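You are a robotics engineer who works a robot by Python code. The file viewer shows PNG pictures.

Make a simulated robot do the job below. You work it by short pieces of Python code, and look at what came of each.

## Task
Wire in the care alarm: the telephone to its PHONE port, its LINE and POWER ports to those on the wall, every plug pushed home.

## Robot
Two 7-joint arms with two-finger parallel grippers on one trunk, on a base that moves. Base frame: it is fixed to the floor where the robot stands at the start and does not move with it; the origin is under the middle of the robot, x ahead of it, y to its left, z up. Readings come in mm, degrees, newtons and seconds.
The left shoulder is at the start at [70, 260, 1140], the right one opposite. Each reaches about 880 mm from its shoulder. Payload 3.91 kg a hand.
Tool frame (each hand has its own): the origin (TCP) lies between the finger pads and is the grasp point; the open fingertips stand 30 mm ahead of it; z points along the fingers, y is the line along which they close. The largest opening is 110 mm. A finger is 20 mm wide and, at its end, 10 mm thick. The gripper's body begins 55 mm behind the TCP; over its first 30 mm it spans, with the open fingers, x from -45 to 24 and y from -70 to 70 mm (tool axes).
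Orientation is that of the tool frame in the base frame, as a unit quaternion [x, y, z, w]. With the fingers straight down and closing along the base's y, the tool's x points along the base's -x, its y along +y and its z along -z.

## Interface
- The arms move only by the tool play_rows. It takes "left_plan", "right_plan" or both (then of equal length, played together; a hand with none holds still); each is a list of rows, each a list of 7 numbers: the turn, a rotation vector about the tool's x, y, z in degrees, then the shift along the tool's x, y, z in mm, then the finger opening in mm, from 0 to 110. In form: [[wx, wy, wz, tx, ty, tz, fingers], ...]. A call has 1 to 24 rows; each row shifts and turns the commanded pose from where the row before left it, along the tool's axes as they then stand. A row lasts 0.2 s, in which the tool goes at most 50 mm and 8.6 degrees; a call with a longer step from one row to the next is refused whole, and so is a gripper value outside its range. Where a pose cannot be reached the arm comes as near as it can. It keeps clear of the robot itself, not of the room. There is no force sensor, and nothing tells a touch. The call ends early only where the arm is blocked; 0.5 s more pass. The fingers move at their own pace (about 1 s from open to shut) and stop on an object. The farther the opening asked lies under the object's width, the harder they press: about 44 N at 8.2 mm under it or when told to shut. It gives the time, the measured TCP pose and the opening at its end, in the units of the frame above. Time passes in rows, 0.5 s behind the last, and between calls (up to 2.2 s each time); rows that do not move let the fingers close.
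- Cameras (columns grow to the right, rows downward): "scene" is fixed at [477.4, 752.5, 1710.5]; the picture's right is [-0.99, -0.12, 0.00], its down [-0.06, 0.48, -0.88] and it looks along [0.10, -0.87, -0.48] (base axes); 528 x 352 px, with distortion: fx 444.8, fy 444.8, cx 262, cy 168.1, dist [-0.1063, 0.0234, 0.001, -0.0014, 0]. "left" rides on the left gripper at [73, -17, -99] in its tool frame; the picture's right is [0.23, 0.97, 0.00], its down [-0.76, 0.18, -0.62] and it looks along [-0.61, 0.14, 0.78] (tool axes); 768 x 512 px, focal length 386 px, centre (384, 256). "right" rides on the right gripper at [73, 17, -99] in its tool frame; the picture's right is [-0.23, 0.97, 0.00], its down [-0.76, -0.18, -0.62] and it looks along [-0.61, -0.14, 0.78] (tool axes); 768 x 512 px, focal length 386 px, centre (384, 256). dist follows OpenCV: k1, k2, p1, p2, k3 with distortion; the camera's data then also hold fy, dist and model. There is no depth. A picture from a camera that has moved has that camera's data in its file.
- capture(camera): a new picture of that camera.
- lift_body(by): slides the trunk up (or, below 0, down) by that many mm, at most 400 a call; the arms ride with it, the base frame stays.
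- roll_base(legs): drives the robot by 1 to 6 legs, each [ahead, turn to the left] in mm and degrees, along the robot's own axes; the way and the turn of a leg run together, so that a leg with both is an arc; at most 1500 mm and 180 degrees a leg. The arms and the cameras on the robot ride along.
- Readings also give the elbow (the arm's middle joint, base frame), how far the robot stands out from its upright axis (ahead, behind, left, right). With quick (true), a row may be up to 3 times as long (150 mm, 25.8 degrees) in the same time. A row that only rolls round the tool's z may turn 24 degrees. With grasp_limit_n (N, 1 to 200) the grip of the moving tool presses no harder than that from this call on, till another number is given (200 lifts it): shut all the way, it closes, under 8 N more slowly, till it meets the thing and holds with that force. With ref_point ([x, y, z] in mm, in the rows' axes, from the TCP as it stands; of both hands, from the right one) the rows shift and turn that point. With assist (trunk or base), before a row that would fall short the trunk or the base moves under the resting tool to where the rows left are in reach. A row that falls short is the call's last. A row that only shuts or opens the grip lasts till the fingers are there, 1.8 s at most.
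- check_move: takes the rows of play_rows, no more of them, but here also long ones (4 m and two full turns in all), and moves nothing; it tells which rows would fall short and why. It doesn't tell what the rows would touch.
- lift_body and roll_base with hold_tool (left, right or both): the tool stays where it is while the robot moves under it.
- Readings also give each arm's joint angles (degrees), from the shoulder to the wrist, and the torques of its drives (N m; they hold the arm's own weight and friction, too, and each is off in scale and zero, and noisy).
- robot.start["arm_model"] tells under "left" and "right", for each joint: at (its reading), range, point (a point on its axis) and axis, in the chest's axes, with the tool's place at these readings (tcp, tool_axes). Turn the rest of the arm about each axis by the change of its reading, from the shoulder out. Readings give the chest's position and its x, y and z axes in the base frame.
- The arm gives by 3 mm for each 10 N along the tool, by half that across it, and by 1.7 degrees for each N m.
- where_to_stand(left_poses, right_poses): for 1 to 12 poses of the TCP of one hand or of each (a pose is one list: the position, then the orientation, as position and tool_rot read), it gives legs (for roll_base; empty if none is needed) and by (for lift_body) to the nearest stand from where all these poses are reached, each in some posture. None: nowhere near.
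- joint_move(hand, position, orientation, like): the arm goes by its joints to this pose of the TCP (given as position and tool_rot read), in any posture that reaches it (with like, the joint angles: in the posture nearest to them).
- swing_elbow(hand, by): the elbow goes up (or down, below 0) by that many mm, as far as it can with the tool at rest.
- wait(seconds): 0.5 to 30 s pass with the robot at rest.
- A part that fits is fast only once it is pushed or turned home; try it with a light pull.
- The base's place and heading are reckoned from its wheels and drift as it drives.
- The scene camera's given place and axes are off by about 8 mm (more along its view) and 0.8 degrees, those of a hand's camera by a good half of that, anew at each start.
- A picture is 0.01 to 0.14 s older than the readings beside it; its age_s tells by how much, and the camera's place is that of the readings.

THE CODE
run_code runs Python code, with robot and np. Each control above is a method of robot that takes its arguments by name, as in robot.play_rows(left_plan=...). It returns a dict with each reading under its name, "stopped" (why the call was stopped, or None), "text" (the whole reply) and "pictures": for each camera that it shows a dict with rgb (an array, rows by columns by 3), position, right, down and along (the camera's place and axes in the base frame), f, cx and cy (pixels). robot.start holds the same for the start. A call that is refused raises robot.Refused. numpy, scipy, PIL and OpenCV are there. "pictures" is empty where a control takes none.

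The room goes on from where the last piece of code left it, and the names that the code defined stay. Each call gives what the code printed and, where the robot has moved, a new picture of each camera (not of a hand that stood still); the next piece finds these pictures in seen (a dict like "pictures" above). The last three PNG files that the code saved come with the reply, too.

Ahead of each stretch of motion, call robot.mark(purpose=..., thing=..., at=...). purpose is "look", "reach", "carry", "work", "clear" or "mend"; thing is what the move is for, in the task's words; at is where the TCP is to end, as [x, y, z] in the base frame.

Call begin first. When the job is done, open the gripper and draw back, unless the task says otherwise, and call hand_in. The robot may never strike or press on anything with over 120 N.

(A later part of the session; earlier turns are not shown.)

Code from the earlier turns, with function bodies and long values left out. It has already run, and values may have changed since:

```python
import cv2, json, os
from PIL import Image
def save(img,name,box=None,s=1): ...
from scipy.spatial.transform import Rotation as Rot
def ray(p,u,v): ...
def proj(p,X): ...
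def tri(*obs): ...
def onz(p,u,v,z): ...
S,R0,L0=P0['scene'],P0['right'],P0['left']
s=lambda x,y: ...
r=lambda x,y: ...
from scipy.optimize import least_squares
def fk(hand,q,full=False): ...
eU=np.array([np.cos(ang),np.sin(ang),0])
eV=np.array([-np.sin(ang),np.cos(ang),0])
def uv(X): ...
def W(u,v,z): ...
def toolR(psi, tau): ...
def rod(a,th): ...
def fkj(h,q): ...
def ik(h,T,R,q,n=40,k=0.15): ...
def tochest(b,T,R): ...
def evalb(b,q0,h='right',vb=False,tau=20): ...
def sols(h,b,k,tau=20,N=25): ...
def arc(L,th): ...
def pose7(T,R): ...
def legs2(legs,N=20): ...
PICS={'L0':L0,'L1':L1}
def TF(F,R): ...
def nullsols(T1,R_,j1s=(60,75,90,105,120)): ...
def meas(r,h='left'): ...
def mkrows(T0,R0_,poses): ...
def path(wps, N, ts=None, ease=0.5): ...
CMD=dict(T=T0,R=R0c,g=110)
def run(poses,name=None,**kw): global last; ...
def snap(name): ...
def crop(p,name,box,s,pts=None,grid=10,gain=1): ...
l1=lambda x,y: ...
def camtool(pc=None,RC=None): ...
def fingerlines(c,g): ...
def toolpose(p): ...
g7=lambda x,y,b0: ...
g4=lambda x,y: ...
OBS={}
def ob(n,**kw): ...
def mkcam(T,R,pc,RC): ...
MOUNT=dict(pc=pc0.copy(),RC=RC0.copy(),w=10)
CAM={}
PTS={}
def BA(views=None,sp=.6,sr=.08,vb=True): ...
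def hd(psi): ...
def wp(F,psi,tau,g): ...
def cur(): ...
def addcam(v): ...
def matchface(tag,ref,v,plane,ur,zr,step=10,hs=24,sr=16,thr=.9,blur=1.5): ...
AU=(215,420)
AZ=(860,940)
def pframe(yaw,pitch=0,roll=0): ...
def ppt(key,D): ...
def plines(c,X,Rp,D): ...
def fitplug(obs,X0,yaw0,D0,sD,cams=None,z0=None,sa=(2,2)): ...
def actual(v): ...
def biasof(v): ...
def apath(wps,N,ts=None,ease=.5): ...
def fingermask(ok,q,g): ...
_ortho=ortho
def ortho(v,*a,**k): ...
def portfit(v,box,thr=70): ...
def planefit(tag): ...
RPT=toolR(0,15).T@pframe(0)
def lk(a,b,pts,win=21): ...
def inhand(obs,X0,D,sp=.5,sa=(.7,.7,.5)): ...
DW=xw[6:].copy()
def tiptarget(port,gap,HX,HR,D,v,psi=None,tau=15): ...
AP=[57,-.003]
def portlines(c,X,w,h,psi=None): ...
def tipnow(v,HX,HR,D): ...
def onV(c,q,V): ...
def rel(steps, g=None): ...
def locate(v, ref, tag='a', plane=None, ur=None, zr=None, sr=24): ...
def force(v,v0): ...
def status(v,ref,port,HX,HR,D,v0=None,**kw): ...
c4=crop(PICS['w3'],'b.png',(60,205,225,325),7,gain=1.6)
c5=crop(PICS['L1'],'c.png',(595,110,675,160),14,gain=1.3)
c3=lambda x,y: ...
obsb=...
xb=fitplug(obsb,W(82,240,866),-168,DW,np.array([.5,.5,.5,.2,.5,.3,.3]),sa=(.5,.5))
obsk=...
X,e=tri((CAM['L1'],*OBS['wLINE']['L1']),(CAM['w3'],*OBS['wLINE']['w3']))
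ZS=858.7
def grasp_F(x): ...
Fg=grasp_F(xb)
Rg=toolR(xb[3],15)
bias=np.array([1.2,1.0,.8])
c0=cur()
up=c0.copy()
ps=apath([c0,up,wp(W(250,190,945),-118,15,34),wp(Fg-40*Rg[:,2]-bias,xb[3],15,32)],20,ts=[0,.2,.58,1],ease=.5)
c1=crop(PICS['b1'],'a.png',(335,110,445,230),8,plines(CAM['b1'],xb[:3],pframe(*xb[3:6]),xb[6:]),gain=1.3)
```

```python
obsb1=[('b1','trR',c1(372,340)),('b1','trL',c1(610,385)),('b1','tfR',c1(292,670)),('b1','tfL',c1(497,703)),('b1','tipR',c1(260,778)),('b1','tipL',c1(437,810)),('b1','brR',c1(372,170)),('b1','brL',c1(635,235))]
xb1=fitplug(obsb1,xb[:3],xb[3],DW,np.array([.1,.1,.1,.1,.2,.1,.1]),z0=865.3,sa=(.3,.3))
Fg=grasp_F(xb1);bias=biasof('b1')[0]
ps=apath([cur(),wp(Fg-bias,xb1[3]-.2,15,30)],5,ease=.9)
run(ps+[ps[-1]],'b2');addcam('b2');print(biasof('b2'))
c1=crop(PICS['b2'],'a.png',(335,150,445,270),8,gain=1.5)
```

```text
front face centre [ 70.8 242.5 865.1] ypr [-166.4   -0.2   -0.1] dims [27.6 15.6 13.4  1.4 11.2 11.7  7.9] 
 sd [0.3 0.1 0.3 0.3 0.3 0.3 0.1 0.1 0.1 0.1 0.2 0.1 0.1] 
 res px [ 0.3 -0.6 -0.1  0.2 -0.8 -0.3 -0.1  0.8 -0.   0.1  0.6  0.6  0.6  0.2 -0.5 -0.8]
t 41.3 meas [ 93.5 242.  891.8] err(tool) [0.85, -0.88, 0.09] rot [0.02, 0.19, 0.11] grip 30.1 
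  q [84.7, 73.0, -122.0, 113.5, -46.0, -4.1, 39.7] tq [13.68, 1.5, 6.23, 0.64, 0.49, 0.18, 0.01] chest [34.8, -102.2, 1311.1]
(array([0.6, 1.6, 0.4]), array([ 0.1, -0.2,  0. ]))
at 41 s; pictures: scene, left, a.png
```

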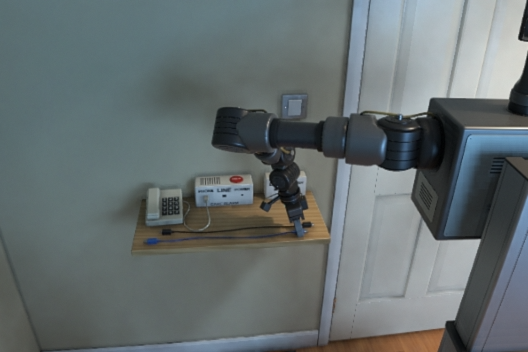

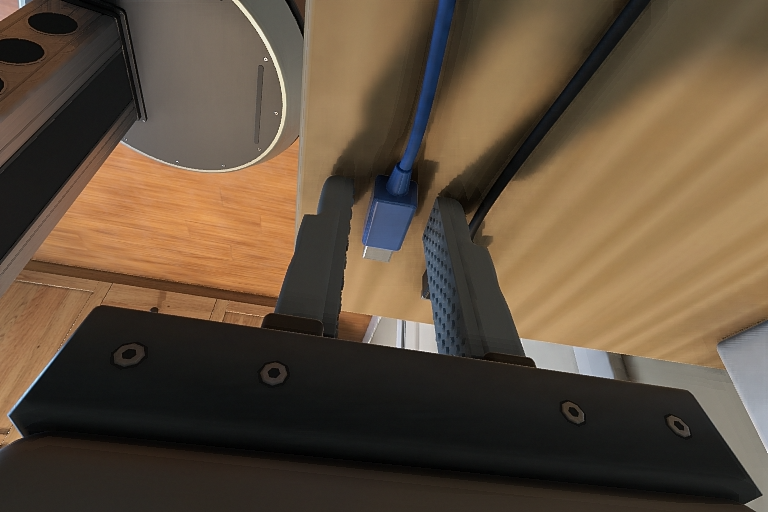

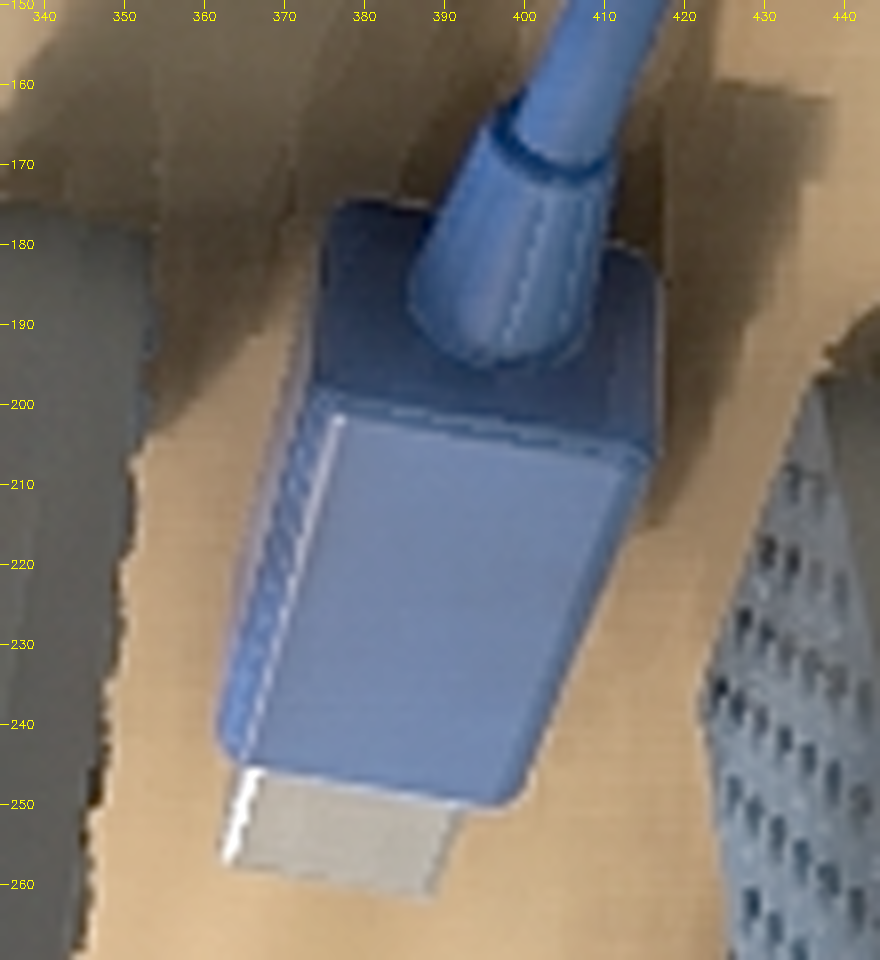

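```python
obsb2=[('b2','trR',c1(340,418)),('b2','trL',c1(620,468)),('b2','tfR',c1(255,763)),('b2','tfL',c1(497,803)),('b2','tipR',c1(222,865)),('b2','tipL',c1(435,900)),('b2','brR',c1(335,205)),('b2','brL',c1(657,262))]
sD=np.array([.1,.1,.1,.1,.2,.1,.1])
xb2=fitplug(obsb2,xb[:3],xb[3],DW,sD,z0=865.3,sa=(.3,.3))
T,R=actual('b2');print('by height',np.round(R.T@(xb2[:3]-T),2).tolist())
xb3=fitplug(obsb2+obsb1,xb[:3],xb[3],DW,sD,sa=(.3,.3));print('by 2 views',np.round(R.T@(xb3[:3]-T),2).tolist())
HB0=R.T@((xb2[:3]+xb3[:3])/2-T);HB0[1]=0
run([(CMD['T'],CMD['R'],0)],'b3')
robot.mark(purpose='carry',thing='LINE lead, wall end',at=[float(x) for x in W(131,56,929)])
ps=apath([cur(),wp(W(90,238,888),-163,15,0),wp(W(116,170,908),-120,15,0),wp(W(130,94,899),-77,15,0)],16,ts=[0,.18,.58,1],ease=.5);print(len(ps))
run(ps+[ps[-1]],'b4');addcam('b4');print(biasof('b4'))
c1=crop(PICS['b4'],'a.png',(345,155,445,305),7,plines(camtool(MOUNT['pc'],MOUNT['RC']),HB0,RPT,DW),gain=1.4)
```

```text
front face centre [ 70.9 242.2 865.1] ypr [-165.6   -0.1   -0.1] dims [27.6 15.6 13.4  1.4 11.2 11.8  7.9] 
 sd [0.3 0.2 0.3 0.2 0.3 0.3 0.1 0.1 0.1 0.1 0.2 0.1 0.1] 
 res px [-0.2 -0.1  0.4  0.2 -0.9 -0.1  0.1  0.2  0.2  0.2  0.4  0.3  0.9 -0.5 -0.9 -0.2]
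by height [-15.08, 0.15, 32.31]
front face centre [ 70.1 242.2 864.4] ypr [-165.9   -0.2   -0.1] dims [27.6 15.7 13.4  1.4 11.2 11.7  7.9] 
 sd [0.4 0.2 0.5 0.2 0.2 0.3 0.1 0.1 0.1 0.1 0.2 0.1 0.1] 
 res px [-0.2 -0.1  0.4  0.4 -1.2 -0.3 -0.2  0.  -0.1 -0.1 -0.1 -0.   1.  -0.3 -1.   0.1  0.3 -0.4 -0.2  0.1 -0.3 -0.3  0.3  0.6  0.6  0.3  1.1  0.5  0.5  0.5 -0.6
 -0.7]
by 2 views [-15.64, 0.13, 33.23]
t 41.9 meas [ 93.6 241.9 891.8] err(tool) [0.94, -0.85, 0.06] rot [0.02, 0.19, 0.11] grip 14.8 
  q [84.7, 73.0, -122.0, 113.5, -46.0, -4.1, 39.7] tq [13.69, 1.13, 5.85, 0.63, 0.55, 0.19, -0.04] chest [34.8, -102.1, 1311.1]
24
t 47.6 meas [130.8 102.  927.7] err(tool) [0.29, 0.79, 0.21] rot [0.08, 0.12, 0.13] grip 14.6 
  q [87.2, 64.9, -113.8, 101.1, -52.6, -15.4, 127.6] tq [17.94, 0.22, 7.55, -0.2, 0.77, -0.24, 0.05] chest [34.9, -102.0, 1311.8]
(array([0.5, 1.4, 0.5]), array([ 0.1,  0. , -0.3]))
at 48 s; pictures: scene, left, a.png
```

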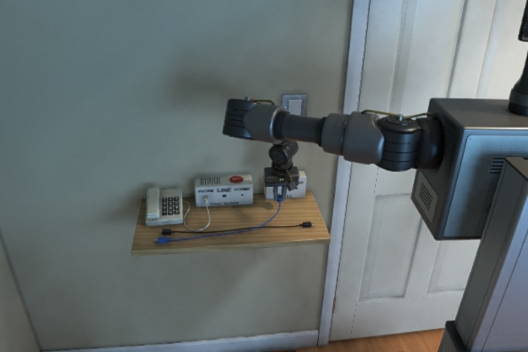

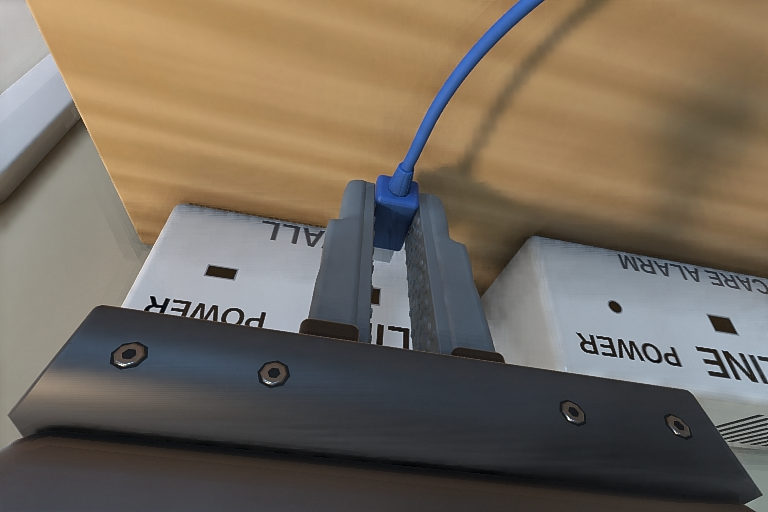

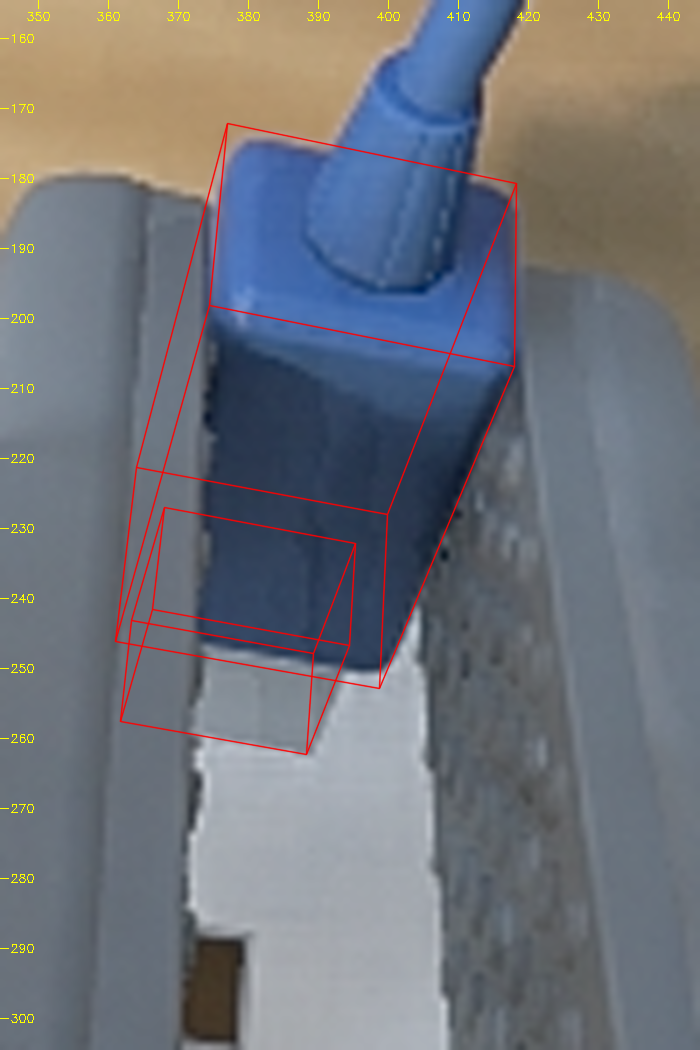

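```python
WP=[33.0,0.003];WU=(15,175);WZ=(858,945)
matchface('a','w1','b4',AP,AU,AZ,step=5,sr=14)
ob('aPOWER',b4=portfit('b4',(603,296,627,318)));ob('aLINE',b4=portfit('b4',(702,309,743,338)))
BA(vb=False)
Image.fromarray(np.vstack([np.hstack([ortho(v,WP,WU,WZ)[0][:,::-1] for v in vs]) for vs in(('w2','w3'),('b1','b4'),('L1','w1'))])).save('a.png')
```

```text
a w1 b4 57 [2.9, -0.01]
at 48 s; pictures: a.png
```

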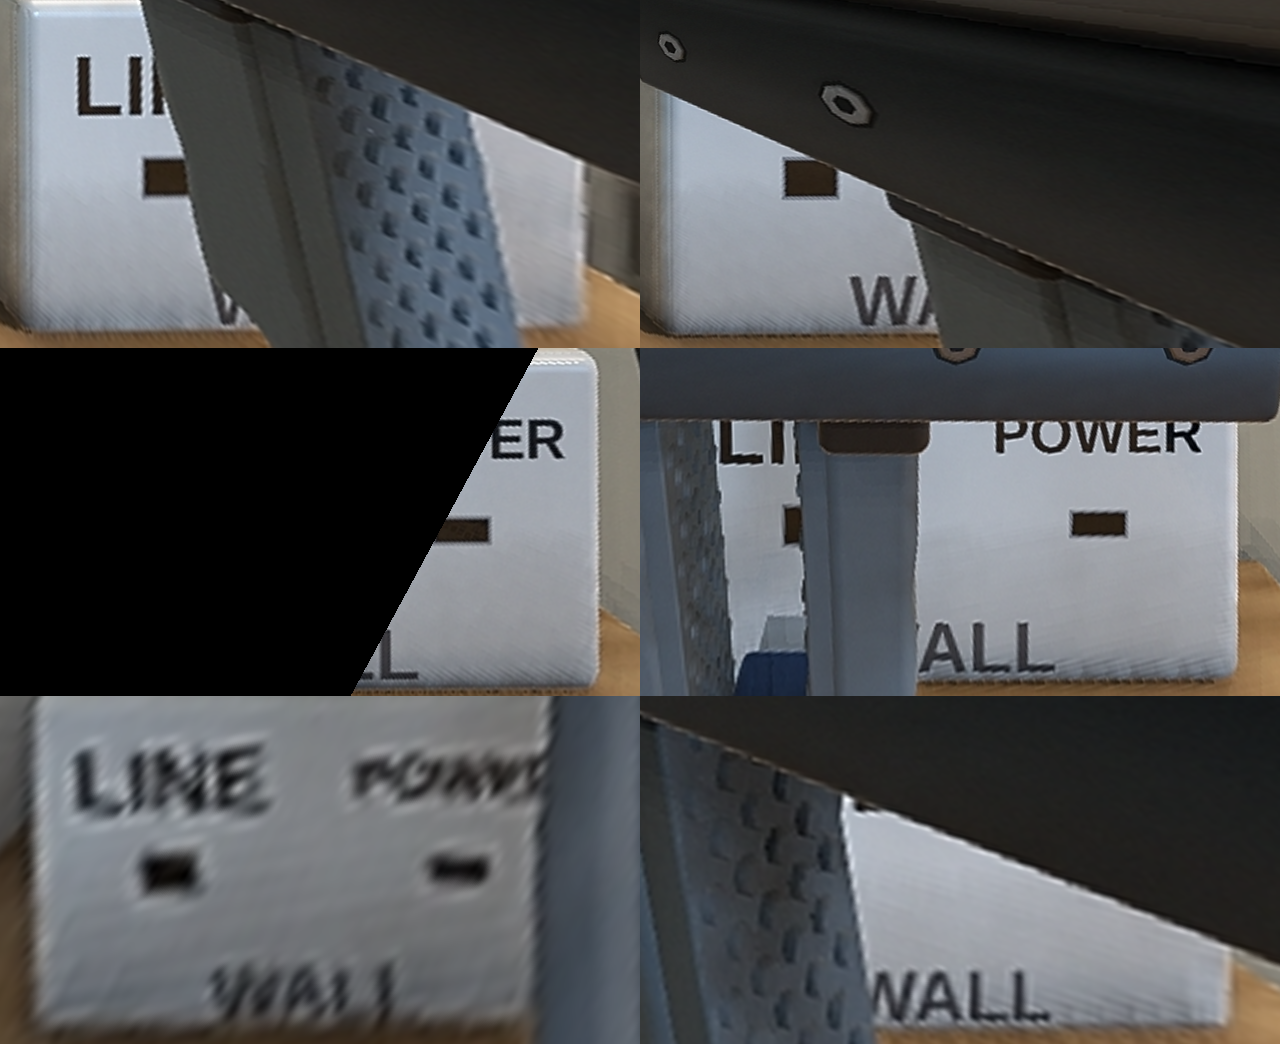

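```python
import inspect
GROUP={};GOFF={}
_toolpose=toolpose
def darkquad(v,plane,uc,zc,hu=11,hz=8):
    im,q,ok=_ortho(v,plane,(uc-hu,uc+hu),(zc-hz,zc+hz),.05);return im,q
ims=[];QQ={}
for v,uc in (('w2',131),('w3',131),('b4',131),('b1',59),('b4',59)):
    im,q=darkquad(v,WP,uc,901);QQ[v,uc]=q;im=im.copy()
    for x in range(0,440,40): cv2.line(im,(x,0),(x,6),(255,0,0))
    ims.append(im)
ims.append(ims[0]*0)
Image.fromarray(np.vstack([np.hstack(ims[:3]),np.hstack(ims[3:])])).save('a.png')
def edge1d(prof,rising):
    d=np.gradient(cv2.GaussianBlur(prof.astype(np.float32)[None],(0,0),3)[0])*(1 if rising else -1);i=d.argmax();return i
def quad(v,plane,uc,zc,w,h,sides='lrtb',xr=None):
    im,q=darkquad(v,plane,uc,zc);g=cv2.cvtColor(im,cv2.COLOR_RGB2GRAY).astype(float);dark=cv2.GaussianBlur(g,(0,0),4)
    xs=xr or (220-int(w*5),220+int(w*5));col=g[:,xs[0]:xs[1]].mean(1);t=edge1d(col[:160],False);bt=160+edge1d(col[160:],True)
    row=g[t+25:bt-25].mean(0);l=edge1d(row[:200],False);r_=240+edge1d(row[240:],True)
    print(v,'U',round(uc-11+l*.05,2),round(uc-11+r_*.05,2),'z',round(zc+8-bt*.05,2),round(zc+8-t*.05,2))
    return {k:tuple(map(float,q[y,x])) for k,(x,y) in dict(lt=(l,t),lb=(l,bt),rt=(r_,t),rb=(r_,bt)).items()}
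Q={'w2':quad('w2',WP,131,901,13,9,xr=(220,320)),'w3':quad('w3',WP,131,901,13,9),'b4':quad('b4',WP,131,901,13,9,xr=(310,350))}
Q2={'b1':quad('b1',WP,59,900,13,5),'b4':quad('b4',WP,59,901,13,5)}
```

```text
w2 U 128.2 138.95 z 896.2 905.4
w3 U 125.6 138.65 z 896.05 905.0
b4 U 125.1 138.7 z 896.25 905.3
b1 U 52.75 62.1 z 896.6 902.35
b4 U 53.55 66.75 z 898.2 904.0
at 48 s; pictures: a.png
```

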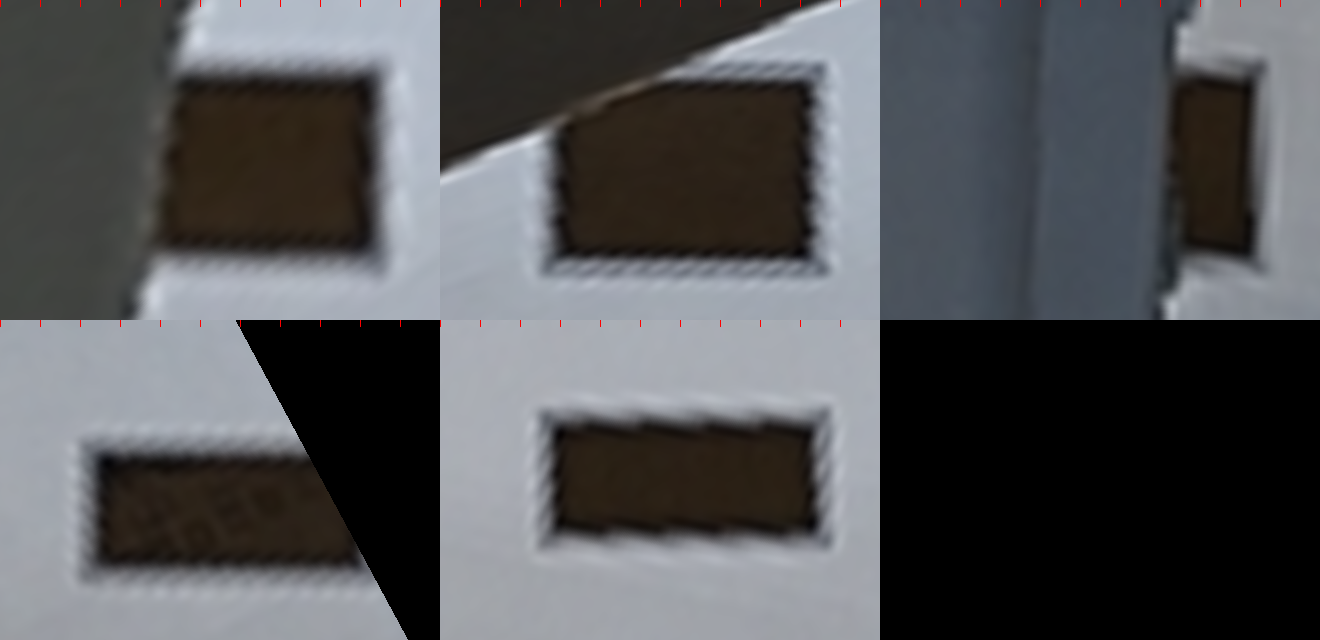

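```python
OBS.pop('wLINE')
for k in('rt','rb'): ob('wL_'+k,**{v:Q[v][k] for v in Q})
for k in('lt','lb'): ob('wP_'+k,**{v:Q2[v][k] for v in Q2})
matchface('w','w1','b4',WP,WU,(850,945),step=4,sr=12,hs=22,thr=.85)
matchface('w','w3','w1',WP,WU,(850,945),step=4,sr=12,hs=22,thr=.85)
matchface('w','w2','b4',WP,WU,(850,945),step=3,sr=12,hs=16,thr=.85)
BA(sp=1.1);planefit('a');planefit('w')
ct=camtool(MOUNT['pc'],MOUNT['RC'])
xb2=fitplug(obsb2,xb[:3],xb[3],DW,sD,z0=865.3,sa=(.3,.3))
HX,HR=inhand([('tipL',c1(308,753)),('tfL',c1(372,668)),('brR',c1(238,143)),('brL',c1(510,200)),('trL',c1(492,382))],np.array([-15.45,0,33.]),DW)
```

```text
w w1 b4 12 [-0.83, 0.16]
w w3 w1 0 None
w w2 b4 0 None
mount [2.64, -2.52, 1.62, 0.15, -0.15, 0.24, -0.4] sd [0.23, 0.26, 0.29, 0.08, 0.1, 0.08, 0.11] pad res [-0.2, -0.1, -0.5, 0.1, 0.2, -0.1, 0.1, 0.4, 2.2, 0.4, -1.8, -0.8, -3.1, 0.9, 0.7, -0.3, 2.8, 0.4] median res 0.02 N 462
   L1 [0.55, -0.27, 0.72, -0.02, -0.07, -0.01]
   b1 [0.42, -0.4, 0.64, -0.01, -0.0, 0.01]
   b4 [-1.08, -0.18, -0.14, 0.01, 0.01, 0.0]
   w1 [0.56, 0.11, -0.3, 0.0, -0.03, 0.01]
   w2 [1.1, -0.08, -0.68, -0.02, -0.0, -0.0]
   w3 [0.75, -0.13, -0.86, 0.01, -0.01, -0.01]
   w5 [-0.74, 0.9, -0.1, 0.03, 0.03, 0.0]
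   w6 [-1.56, 0.05, 0.73, -0.01, 0.01, -0.02]
   aPOWER [254.   58.3 900.1] [0.5 0.8 0.7] [0.3, 0.1, 0.1, 0.1, 0.1, 0.1]
   aLINE [316.1  59.1 900.2] [0.6 0.8 0.7] [0.2, 0.1, 0.1, 0.1, 0.1]
   wL_rt [138.4  32.  904.6] [0.7 1.  0.7] [0.1, 0.1, 0.1]
   wL_rb [138.5  32.1 895.6] [0.7 1.  0.7] [0.2, 0.1, 0.1]
   wP_lt [ 52.7  30.8 902.7] [1.2 4.9 2.6] [0.1, 0.1]
   wP_lb [ 52.7  30.9 897. ] [1.2 4.8 2.7] [0.0, 0.0]
plane [58.2423, 0.0067, 0.0018] mad 0.17 439
plane [34.1286, 0.017, -0.0152] mad 0.04 12
front face centre [ 70.9 242.2 865.1] ypr [-165.6   -0.1   -0.1] dims [27.6 15.6 13.4  1.4 11.2 11.8  7.9] 
 sd [0.3 0.2 0.3 0.2 0.3 0.3 0.1 0.1 0.1 0.1 0.2 0.1 0.1] 
 res px [-0.2 -0.1  0.4  0.2 -0.9 -0.1  0.1  0.2  0.2  0.2  0.4  0.3  0.9 -0.5 -0.9 -0.2]
in hand [-15.51, 0.33, 33.06, -0.17, -0.38, -0.31] res [ 0.3 -0.  -0.5  0.6  0.4 -0.1 -0.1 -0.4 -0.3 -0. ]
at 48 s; pictures: none, as the robot has not moved
```

```python
WLc=(PTS['wL_rt']+PTS['wL_rb'])/2-6.55*eU;WLc=W(uv(WLc)[0],32.6,900.4)
PSI=-76.8
tg=tiptarget(WLc,6.5,HX,HR,DW,'b4');print(uv(tg[:3]),tg)
robot.mark(purpose='carry',thing='LINE lead, wall end',at=[float(x) for x in tg[:3]])
ps=apath([cur(),tg],5,ease=.9);run(ps+[ps[-1]],'b5');addcam('b5')
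AP=[58.2,.007]
matchface('a','b4','b5',AP,AU,AZ,step=4,sr=14);matchface('a','w1','b5',AP,AU,AZ,step=5,sr=14)
matchface('w','b4','b5',WP,WU,(850,945),step=3,sr=14,hs=20)
matchface('w','w1','b5',WP,WU,(850,945),step=4,sr=14,hs=22,thr=.85)
matchface('w','b1','b5',WP,WU,(850,945),step=3,sr=14,hs=20,thr=.85)
Q2['b5']=quad('b5',WP,59,901,13,5)
for k in('lt','lb'): ob('wP_'+k,b5=Q2['b5'][k])
for k in('rt','rb'): ob('wP_'+k,b4=Q2['b4'][k],b5=Q2['b5'][k])
BA(sp=1.1);planefit('a');plw=planefit('w')
c1=crop(PICS['b5'],'a.png',(355,225,415,285),14,gain=1.5)
```

```text
[131.8  72.6 928. ] [ 582.1 -554.7  928.   -76.5   15.     0. ]
t 49.0 meas [131.6  73.7 927.4] err(tool) [1.23, -0.1, 0.32] rot [0.14, 0.28, 0.27] grip 14.6 
  q [86.7, 61.6, -112.7, 94.8, -52.7, -12.6, 126.0] tq [19.44, 0.43, 8.01, -0.4, 0.81, -0.26, 0.0] chest [34.8, -102.0, 1311.8]
a b4 b5 122 [0.86, -0.42]
a w1 b5 75 [1.28, -0.44]
w b4 b5 101 [1.75, -0.34]
w w1 b5 21 [0.7, 0.06]
w b1 b5 31 [1.42, -0.09]
b5 U 55.05 68.15 z 897.5 903.25
mount [2.55, -2.58, 1.52, 0.2, -0.12, 0.24, -0.4] sd [0.2, 0.25, 0.27, 0.07, 0.09, 0.08, 0.11] pad res [-0.2, -0.0, -0.4, 0.1, 0.0, -0.0, 0.0, 0.4, 2.2, 0.5, -1.9, -0.8, -3.1, 0.9, 0.7, -0.2, 2.8, 0.5] median res 0.03 N 814
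   L1 [0.55, -0.4, 0.75, -0.03, -0.07, -0.02]
   b1 [0.7, -0.58, 0.37, -0.02, -0.03, 0.01]
   b4 [-0.54, -0.15, -0.24, 0.02, 0.02, -0.01]
   b5 [-1.11, 0.24, 0.68, 0.01, 0.01, 0.02]
   w1 [0.56, -0.07, -0.45, -0.01, -0.01, 0.01]
   w2 [1.19, 0.04, -0.81, -0.01, 0.0, 0.0]
   w3 [0.89, 0.0, -0.92, 0.01, -0.01, -0.01]
   w5 [-0.7, 0.85, -0.09, 0.03, 0.02, -0.0]
   w6 [-1.54, 0.07, 0.71, -0.01, 0.0, -0.03]
   aPOWER [254.2  58.6 900.2] [0.4 0.7 0.6] [0.3, 0.1, 0.1, 0.1, 0.1, 0.2]
   aLINE [316.2  59.3 900.3] [0.5 0.7 0.6] [0.3, 0.2, 0.1, 0.1, 0.1]
   wL_rt [138.9  32.4 904.7] [0.6 0.9 0.6] [0.1, 0.1, 0.1]
   wL_rb [138.9  32.4 895.7] [0.6 0.9 0.6] [0.2, 0.1, 0.0]
   wP_lt [ 53.3  31.  902.7] [0.8 2.2 1.3] [0.1, 0.1, 0.0]
   wP_lb [ 53.4  31.1 897. ] [0.8 2.2 1.4] [0.0, 0.0, 0.0]
   wP_rt [ 66.8  31.6 903.1] [0.7 3.4 2.1] [0.0, 0.0]
   wP_rb [ 66.7  31.5 897.2] [0.7 3.4 2.2] [0.0, 0.0]
plane [58.6321, 0.0054, -0.0001] mad 0.2 636
plane [34.5302, 0.014, 0.0067] mad 0.16 165
at 49 s; pictures: scene, left, a.png
```

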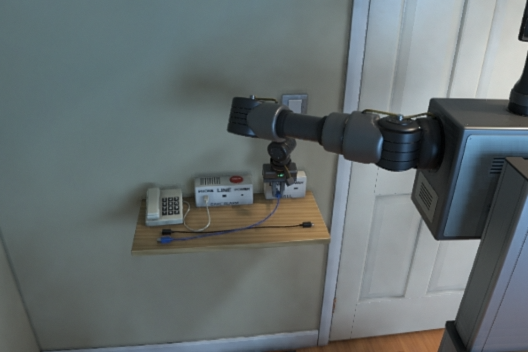

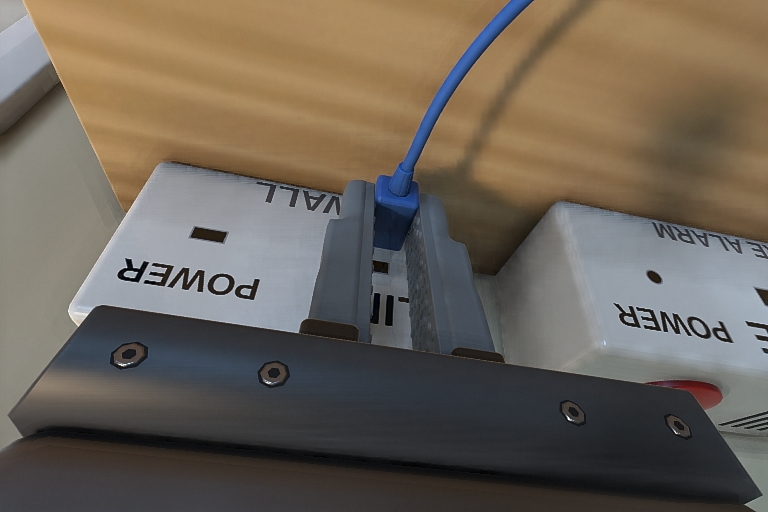

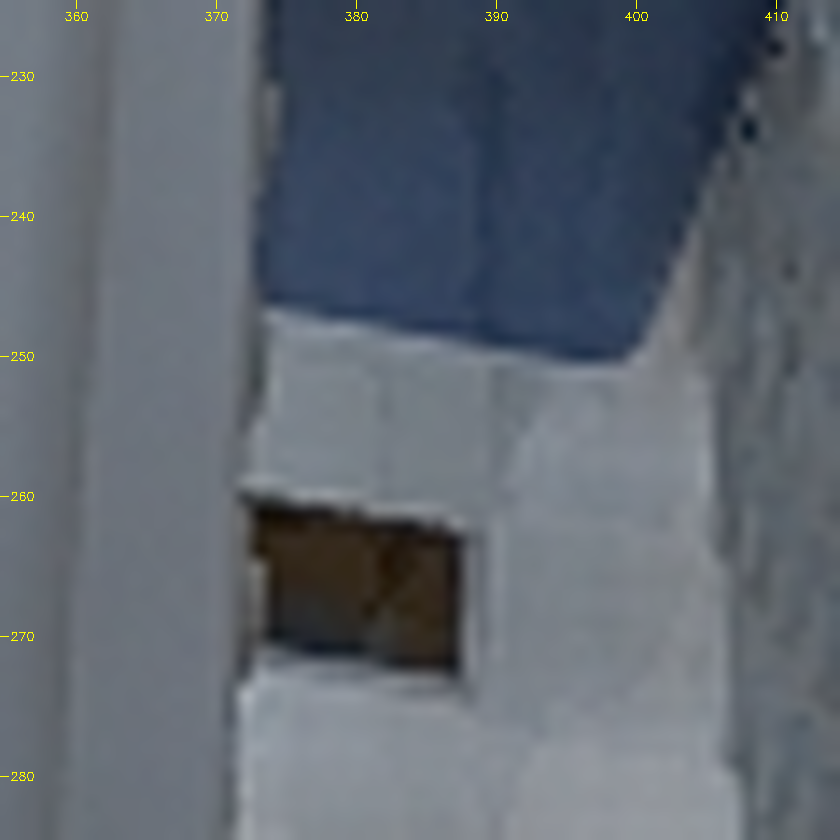

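```python
cP=onV(CAM['b5'],c1(467,680),32.7);WLc=cP-6.55*eU-np.array([0,0,4.45]);print(uv(WLc))
tp_,Rp=tipnow('b5',HX,HR,DW);d=uv(WLc)-uv(tp_);print(np.round(d,2).tolist(),Rot.from_matrix(Rp).as_euler('ZYX',degrees=True))
WP=[float(plw[0]),float(plw[1])];WK=dict(plane=WP,ur=WU,zr=(850,945))
def enter(d,depth=9):
    g=-d[1];tot=g+depth;s_=[min(1.5,g*.3),g*.65,g+.5,g+depth*.4,g+depth*.8,tot]
    return rel([(d[0]+.006*x,-x,d[2]) for x in s_])
robot.mark(purpose='work',thing='LINE lead into wall LINE port',at=[float(x) for x in CMD['T']+(d[1]-11.3)*eV])
run(enter(d),'b6');status('b6','b5',WLc,HX,HR,DW,**WK)
crop(PICS['b6'],'a.png',(355,225,415,285),12,gain=1.5);
```

```text
[132.6  32.7 900.4]
[0.6, -7.12, 0.3] [-77.    0.5  -0.3]
t 50.5 meas [133.4  59.9 927.9] err(tool) [3.47, 0.96, -0.45] rot [-0.07, 0.59, 0.22] grip 14.6 
  q [87.2, 59.6, -113.6, 91.1, -52.3, -10.3, 125.1] tq [24.46, -0.05, 10.31, -1.76, 2.1, -0.95, -0.02] chest [34.6, -101.4, 1313.6]
tmp b5 b6 78 [1.41, 0.46]
tmp b5 b6 75 [-0.0, 0.01]
 locate b6 [-1.16, 1.53, 0.78, -0.04, -0.05, -0.03] res 0.02
 tip-port [0.01, -6.2, -0.78] [-77.    1.   -0.4]
 force U,V,z [ 0.4 -5.3  4.2] dtq [ 5.  -0.5  2.3 -1.4  1.3 -0.7 -0. ]
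at 50 s; pictures: scene, left, a.png
```

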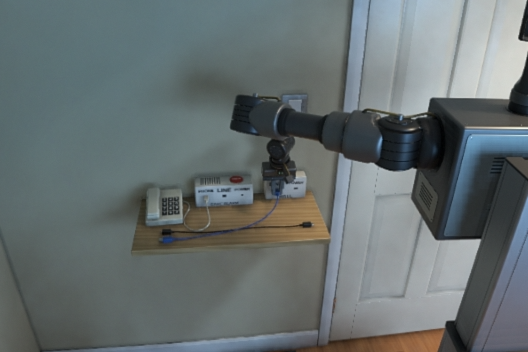

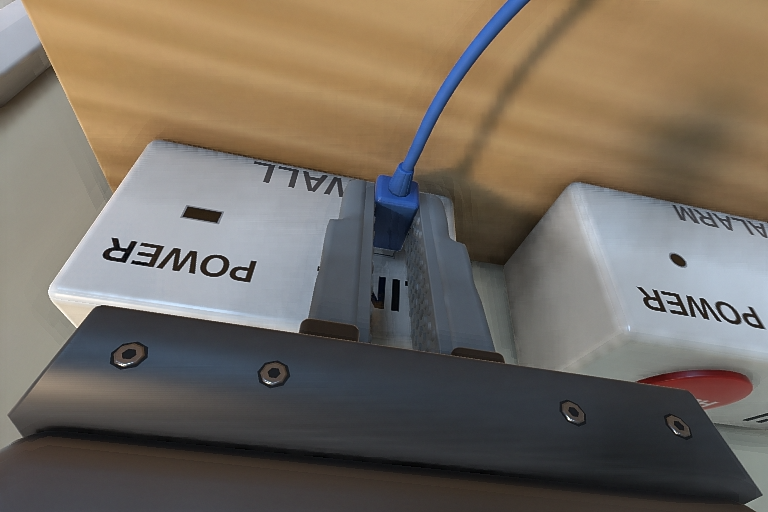

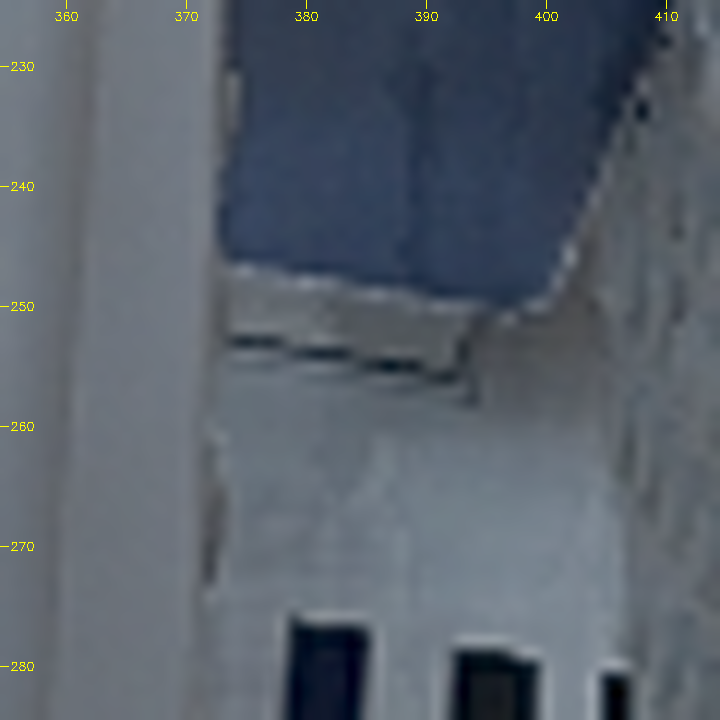

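```python
run(rel([(0,-2.5,-.4),(0,-6,-.6),(0.05,-10,-.6),(.1,-13,-.6),(.1,-14.5,-.6)]),'b7');status('b7','b5',WLc,HX,HR,DW,**WK)
crop(PICS['b7'],'a.png',(345,155,445,305),6,gain=1.5);
```

```text
t 51.6 meas [133.5  53.2 927.6] err(tool) [10.99, 1.01, -2.57] rot [0.09, 1.19, 0.13] grip 14.6 
  q [87.0, 58.0, -113.3, 88.1, -53.0, -8.5, 124.4] tq [31.99, -2.21, 15.35, -4.11, 6.62, -2.88, -0.04] chest [34.8, -99.5, 1312.2]
tmp b5 b7 78 [2.06, -0.07]
tmp b5 b7 75 [0.01, 0.01]
 locate b7 [-1.91, 0.3, 0.54, -0.01, 0.05, 0.04] res 0.03
 tip-port [0.01, -12.61, -0.89] [-77.    1.7  -0.4]
 force U,V,z [ -0.9 -25.9   1.8] dtq [12.5 -2.6  7.3 -3.7  5.8 -2.6 -0. ]
at 52 s; pictures: scene, left, a.png
```

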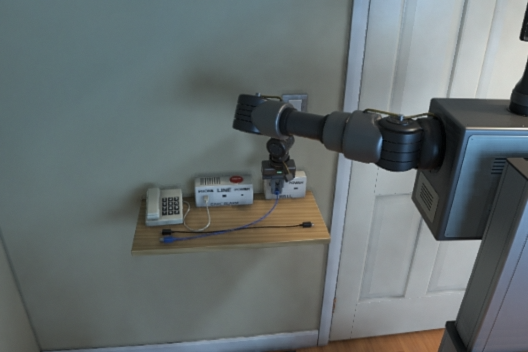

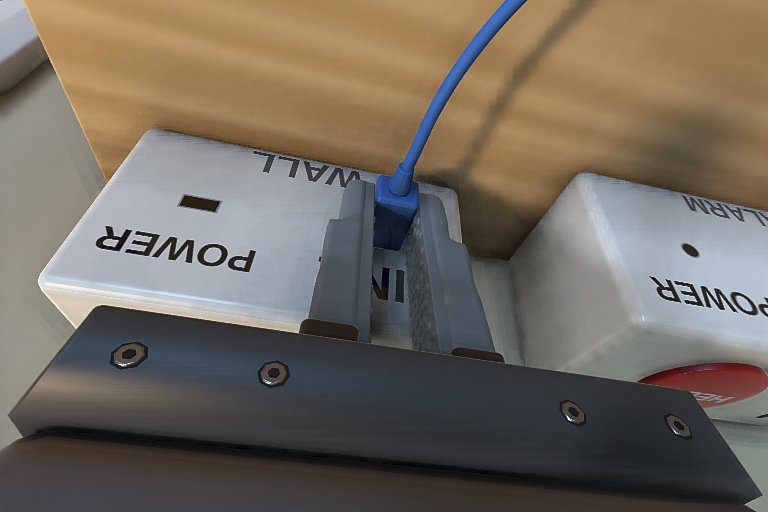

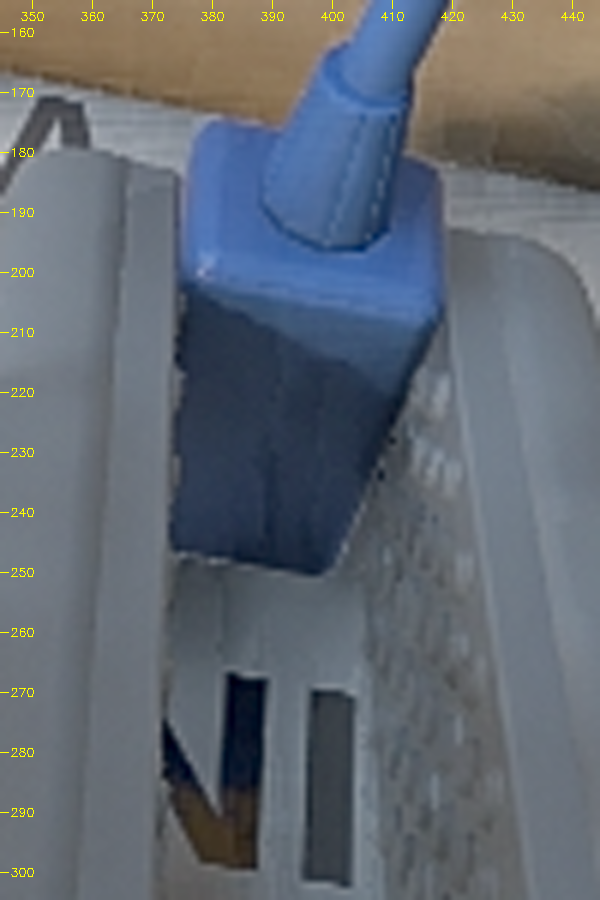

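```python
robot.mark(purpose='work',thing='light pull on LINE plug at the wall',at=[float(x) for x in CMD['T']+13*eV])
run(rel([(0,4,0),(0,9,0),(0,12,0),(0,13.3,0),(0,13.3,0)]),'b8');status('b8','b5',WLc,HX,HR,DW,**WK)
sc=robot.capture(camera='scene')['pictures']['scene']
cs=crop(sc,'a.png',(125,165,335,260),6,grid=20,gain=1.3)
for n,a in [('blueL',(150,235)),]: pass
```

```text
t 52.7 meas [133.5  54.2 927.3] err(tool) [-0.95, 0.95, 0.69] rot [0.0, -0.07, 0.19] grip 14.6 
  q [86.7, 59.5, -112.8, 90.6, -52.0, -10.9, 124.9] tq [19.95, 2.35, 7.23, -0.18, -0.65, 0.11, 0.01] chest [35.1, -103.4, 1312.2]
tmp b5 b8 78 [1.31, -0.27]
tmp b5 b8 75 [0.0, 0.0]
 locate b8 [-1.33, -0.59, 0.1, -0.0, -0.03, 0.01] res 0.02
 tip-port [0.03, -12.51, -0.75] [-76.8   0.3  -0.2]
 force U,V,z [1.7 7.4 6.5] dtq [ 0.5  1.9 -0.8  0.2 -1.5  0.4  0. ]
at 53 s; pictures: scene, right, a.png
```

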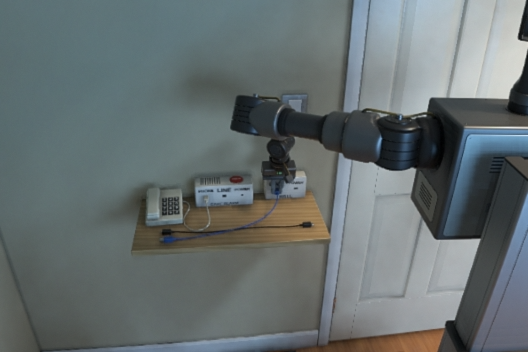

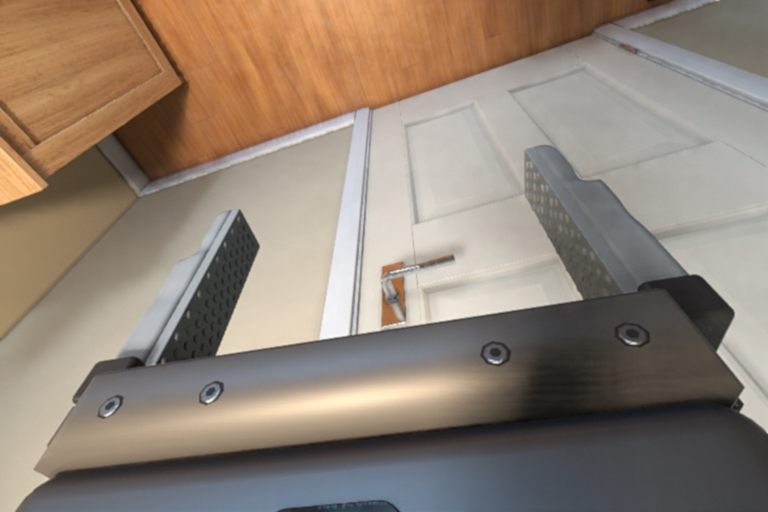

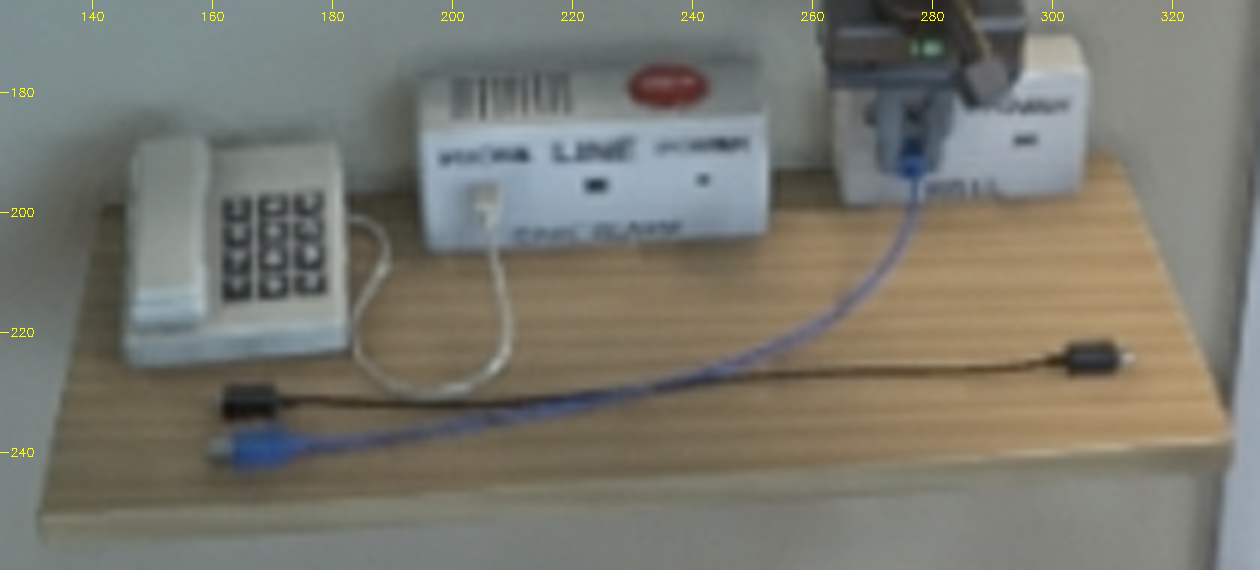

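```python
kn=[((517,280),(378.4,58.5,900)),((626,275),(316,58.5,900)),((733,270),(254,58.5,900)),((936,236),(132.5,32.5,900)),((1056,229),(60,31.5,900)),((915,372),(155.3,123,866)),((1078,487),(83.7,242.3,866)),((1122,445),(52.5,207.3,866))]
def mkS(x):
    Rr=Rot.from_rotvec(np.radians(x[3:])).as_matrix();c=dict(S);c.update(position=S['position']+x[:3],right=Rr@S['right'],down=Rr@S['down'],along=Rr@S['along']);return c
o=least_squares(lambda x:np.r_[np.concatenate([(proj(mkS(x),W(*X))-s(*a)[1:])/.3 for a,X in kn]),x[:3]/25,x[3:]/1.2],np.zeros(6));SC=mkS(o.x);print(o.x,(o.fun[:16]*.3).round(1))
for n,a in [('blueL',(260,450)),('blue tip',(210,450)),('blue cable',(340,445)),('blackL',(248,402)),('black cable',(320,402)),('white loop',(430,395)),('white2',(358,340)),('shelf FL',(40,515))]: print(n,uv(onz(SC,*cs(*a),865)))
print('phone',uv(onz(SC,*cs(350,350),860)),uv(onz(SC,*cs(127,365),860)))
Fg=onz(SC,*cs(262,450),865);Fg[2]=ZS+4.6;psb=15.;Rg=toolR(psb,15)
c0=cur();c0[:3]-=2.4*eV;up=c0.copy();up[:3]-=42*CMD['R'][:,2];up[5]=34;c0[5]=34
wps=[c0,up,wp(W(320,170,950),-32,15,34),wp(Fg-48*Rg[:,2],psb,15,32)]
ps=apath(wps,20,ts=[0,.18,.58,1],ease=.4);print(len(ps))
print(robot.check_move(left_plan=mkrows(CMD['T'],CMD['R'],ps[1::2]+[ps[-1],(TF(Fg,Rg),Rg,30)]))['text'])
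```

```text
[ 2.   7.4 -2.7 -0.8  0.2  0. ] [ 0.   0.1 -0.   0.   0.  -0.1 -0.1 -0.   0.  -0.   0.1 -0.2 -0.1  0.   0.1  0.1]
blueL [496.7 247.  865. ]
blue tip [522.6 244.6 865. ]
blue cable [455.5 246.5 865. ]
blackL [506.2 204.2 865. ]
black cable [468.  207.7 865. ]
white loop [409.9 206.8 865. ]
white2 [450.5 151.8 865. ]
shelf FL [603.1 291.2 865. ]
phone [455.1 153.8 860. ] [576.2 156.9 860. ]
25
every row is in reach
at 53 s; pictures: scene
```

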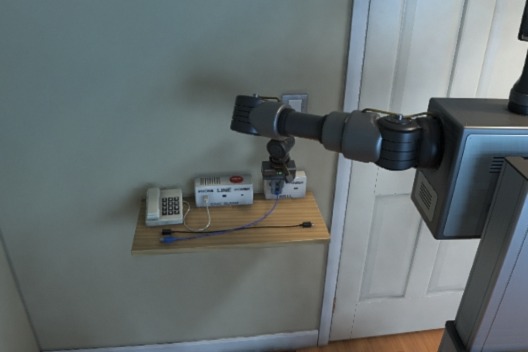

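```python
robot.mark(purpose='clear',thing='LINE plug at the wall',at=[float(x) for x in CMD['T']-45*CMD['R'][:,2]])
run(rel([(0,-2.4,0)],0)+rel([(0,-2.4,0)]*2,34))
psb=11.5;Rg=toolR(psb,15);Fg=W(496,246.5,ZS+4.6)
robot.mark(purpose='reach',thing='LINE lead, alarm end',at=[float(x) for x in TF(Fg,Rg)])
c0=cur();up=c0.copy();up[:3]-=42*CMD['R'][:,2]
ps=apath([c0,up,wp(W(320,170,945),-33,15,34),wp(Fg-45*Rg[:,2],psb,15,32)],20,ts=[0,.18,.58,1],ease=.35);print(len(ps))
run(ps+[ps[-1]],'c1');addcam('c1');print(biasof('c1'))
c1=crop(PICS['c1'],'a.png',(335,100,445,225),8,gain=1.3)
```

```text
t 53.7 meas [133.8  54.5 927.5] err(tool) [1.65, 1.25, -0.21] rot [0.15, -0.03, 0.1] grip 33.9 
  q [86.6, 59.4, -112.7, 90.4, -52.0, -10.7, 124.7] tq [20.45, 0.28, 7.73, -0.3, 0.68, -0.18, 0.04] chest [34.9, -102.6, 1313.2]
24
t 59.4 meas [478.4 249.3 935.8] err(tool) [-1.73, 2.31, 0.41] rot [-0.08, -0.02, 0.17] grip 32.8 
  q [82.5, 83.5, -111.6, 63.7, -59.8, -3.0, 166.6] tq [10.37, 3.19, 6.0, -1.66, 0.35, -0.32, 0.03] chest [35.6, -102.9, 1312.7]
(array([ 1.5,  2.8, -1.6]), array([ 0.2,  0. , -0.1]))
at 59 s; pictures: scene, left, a.png
```

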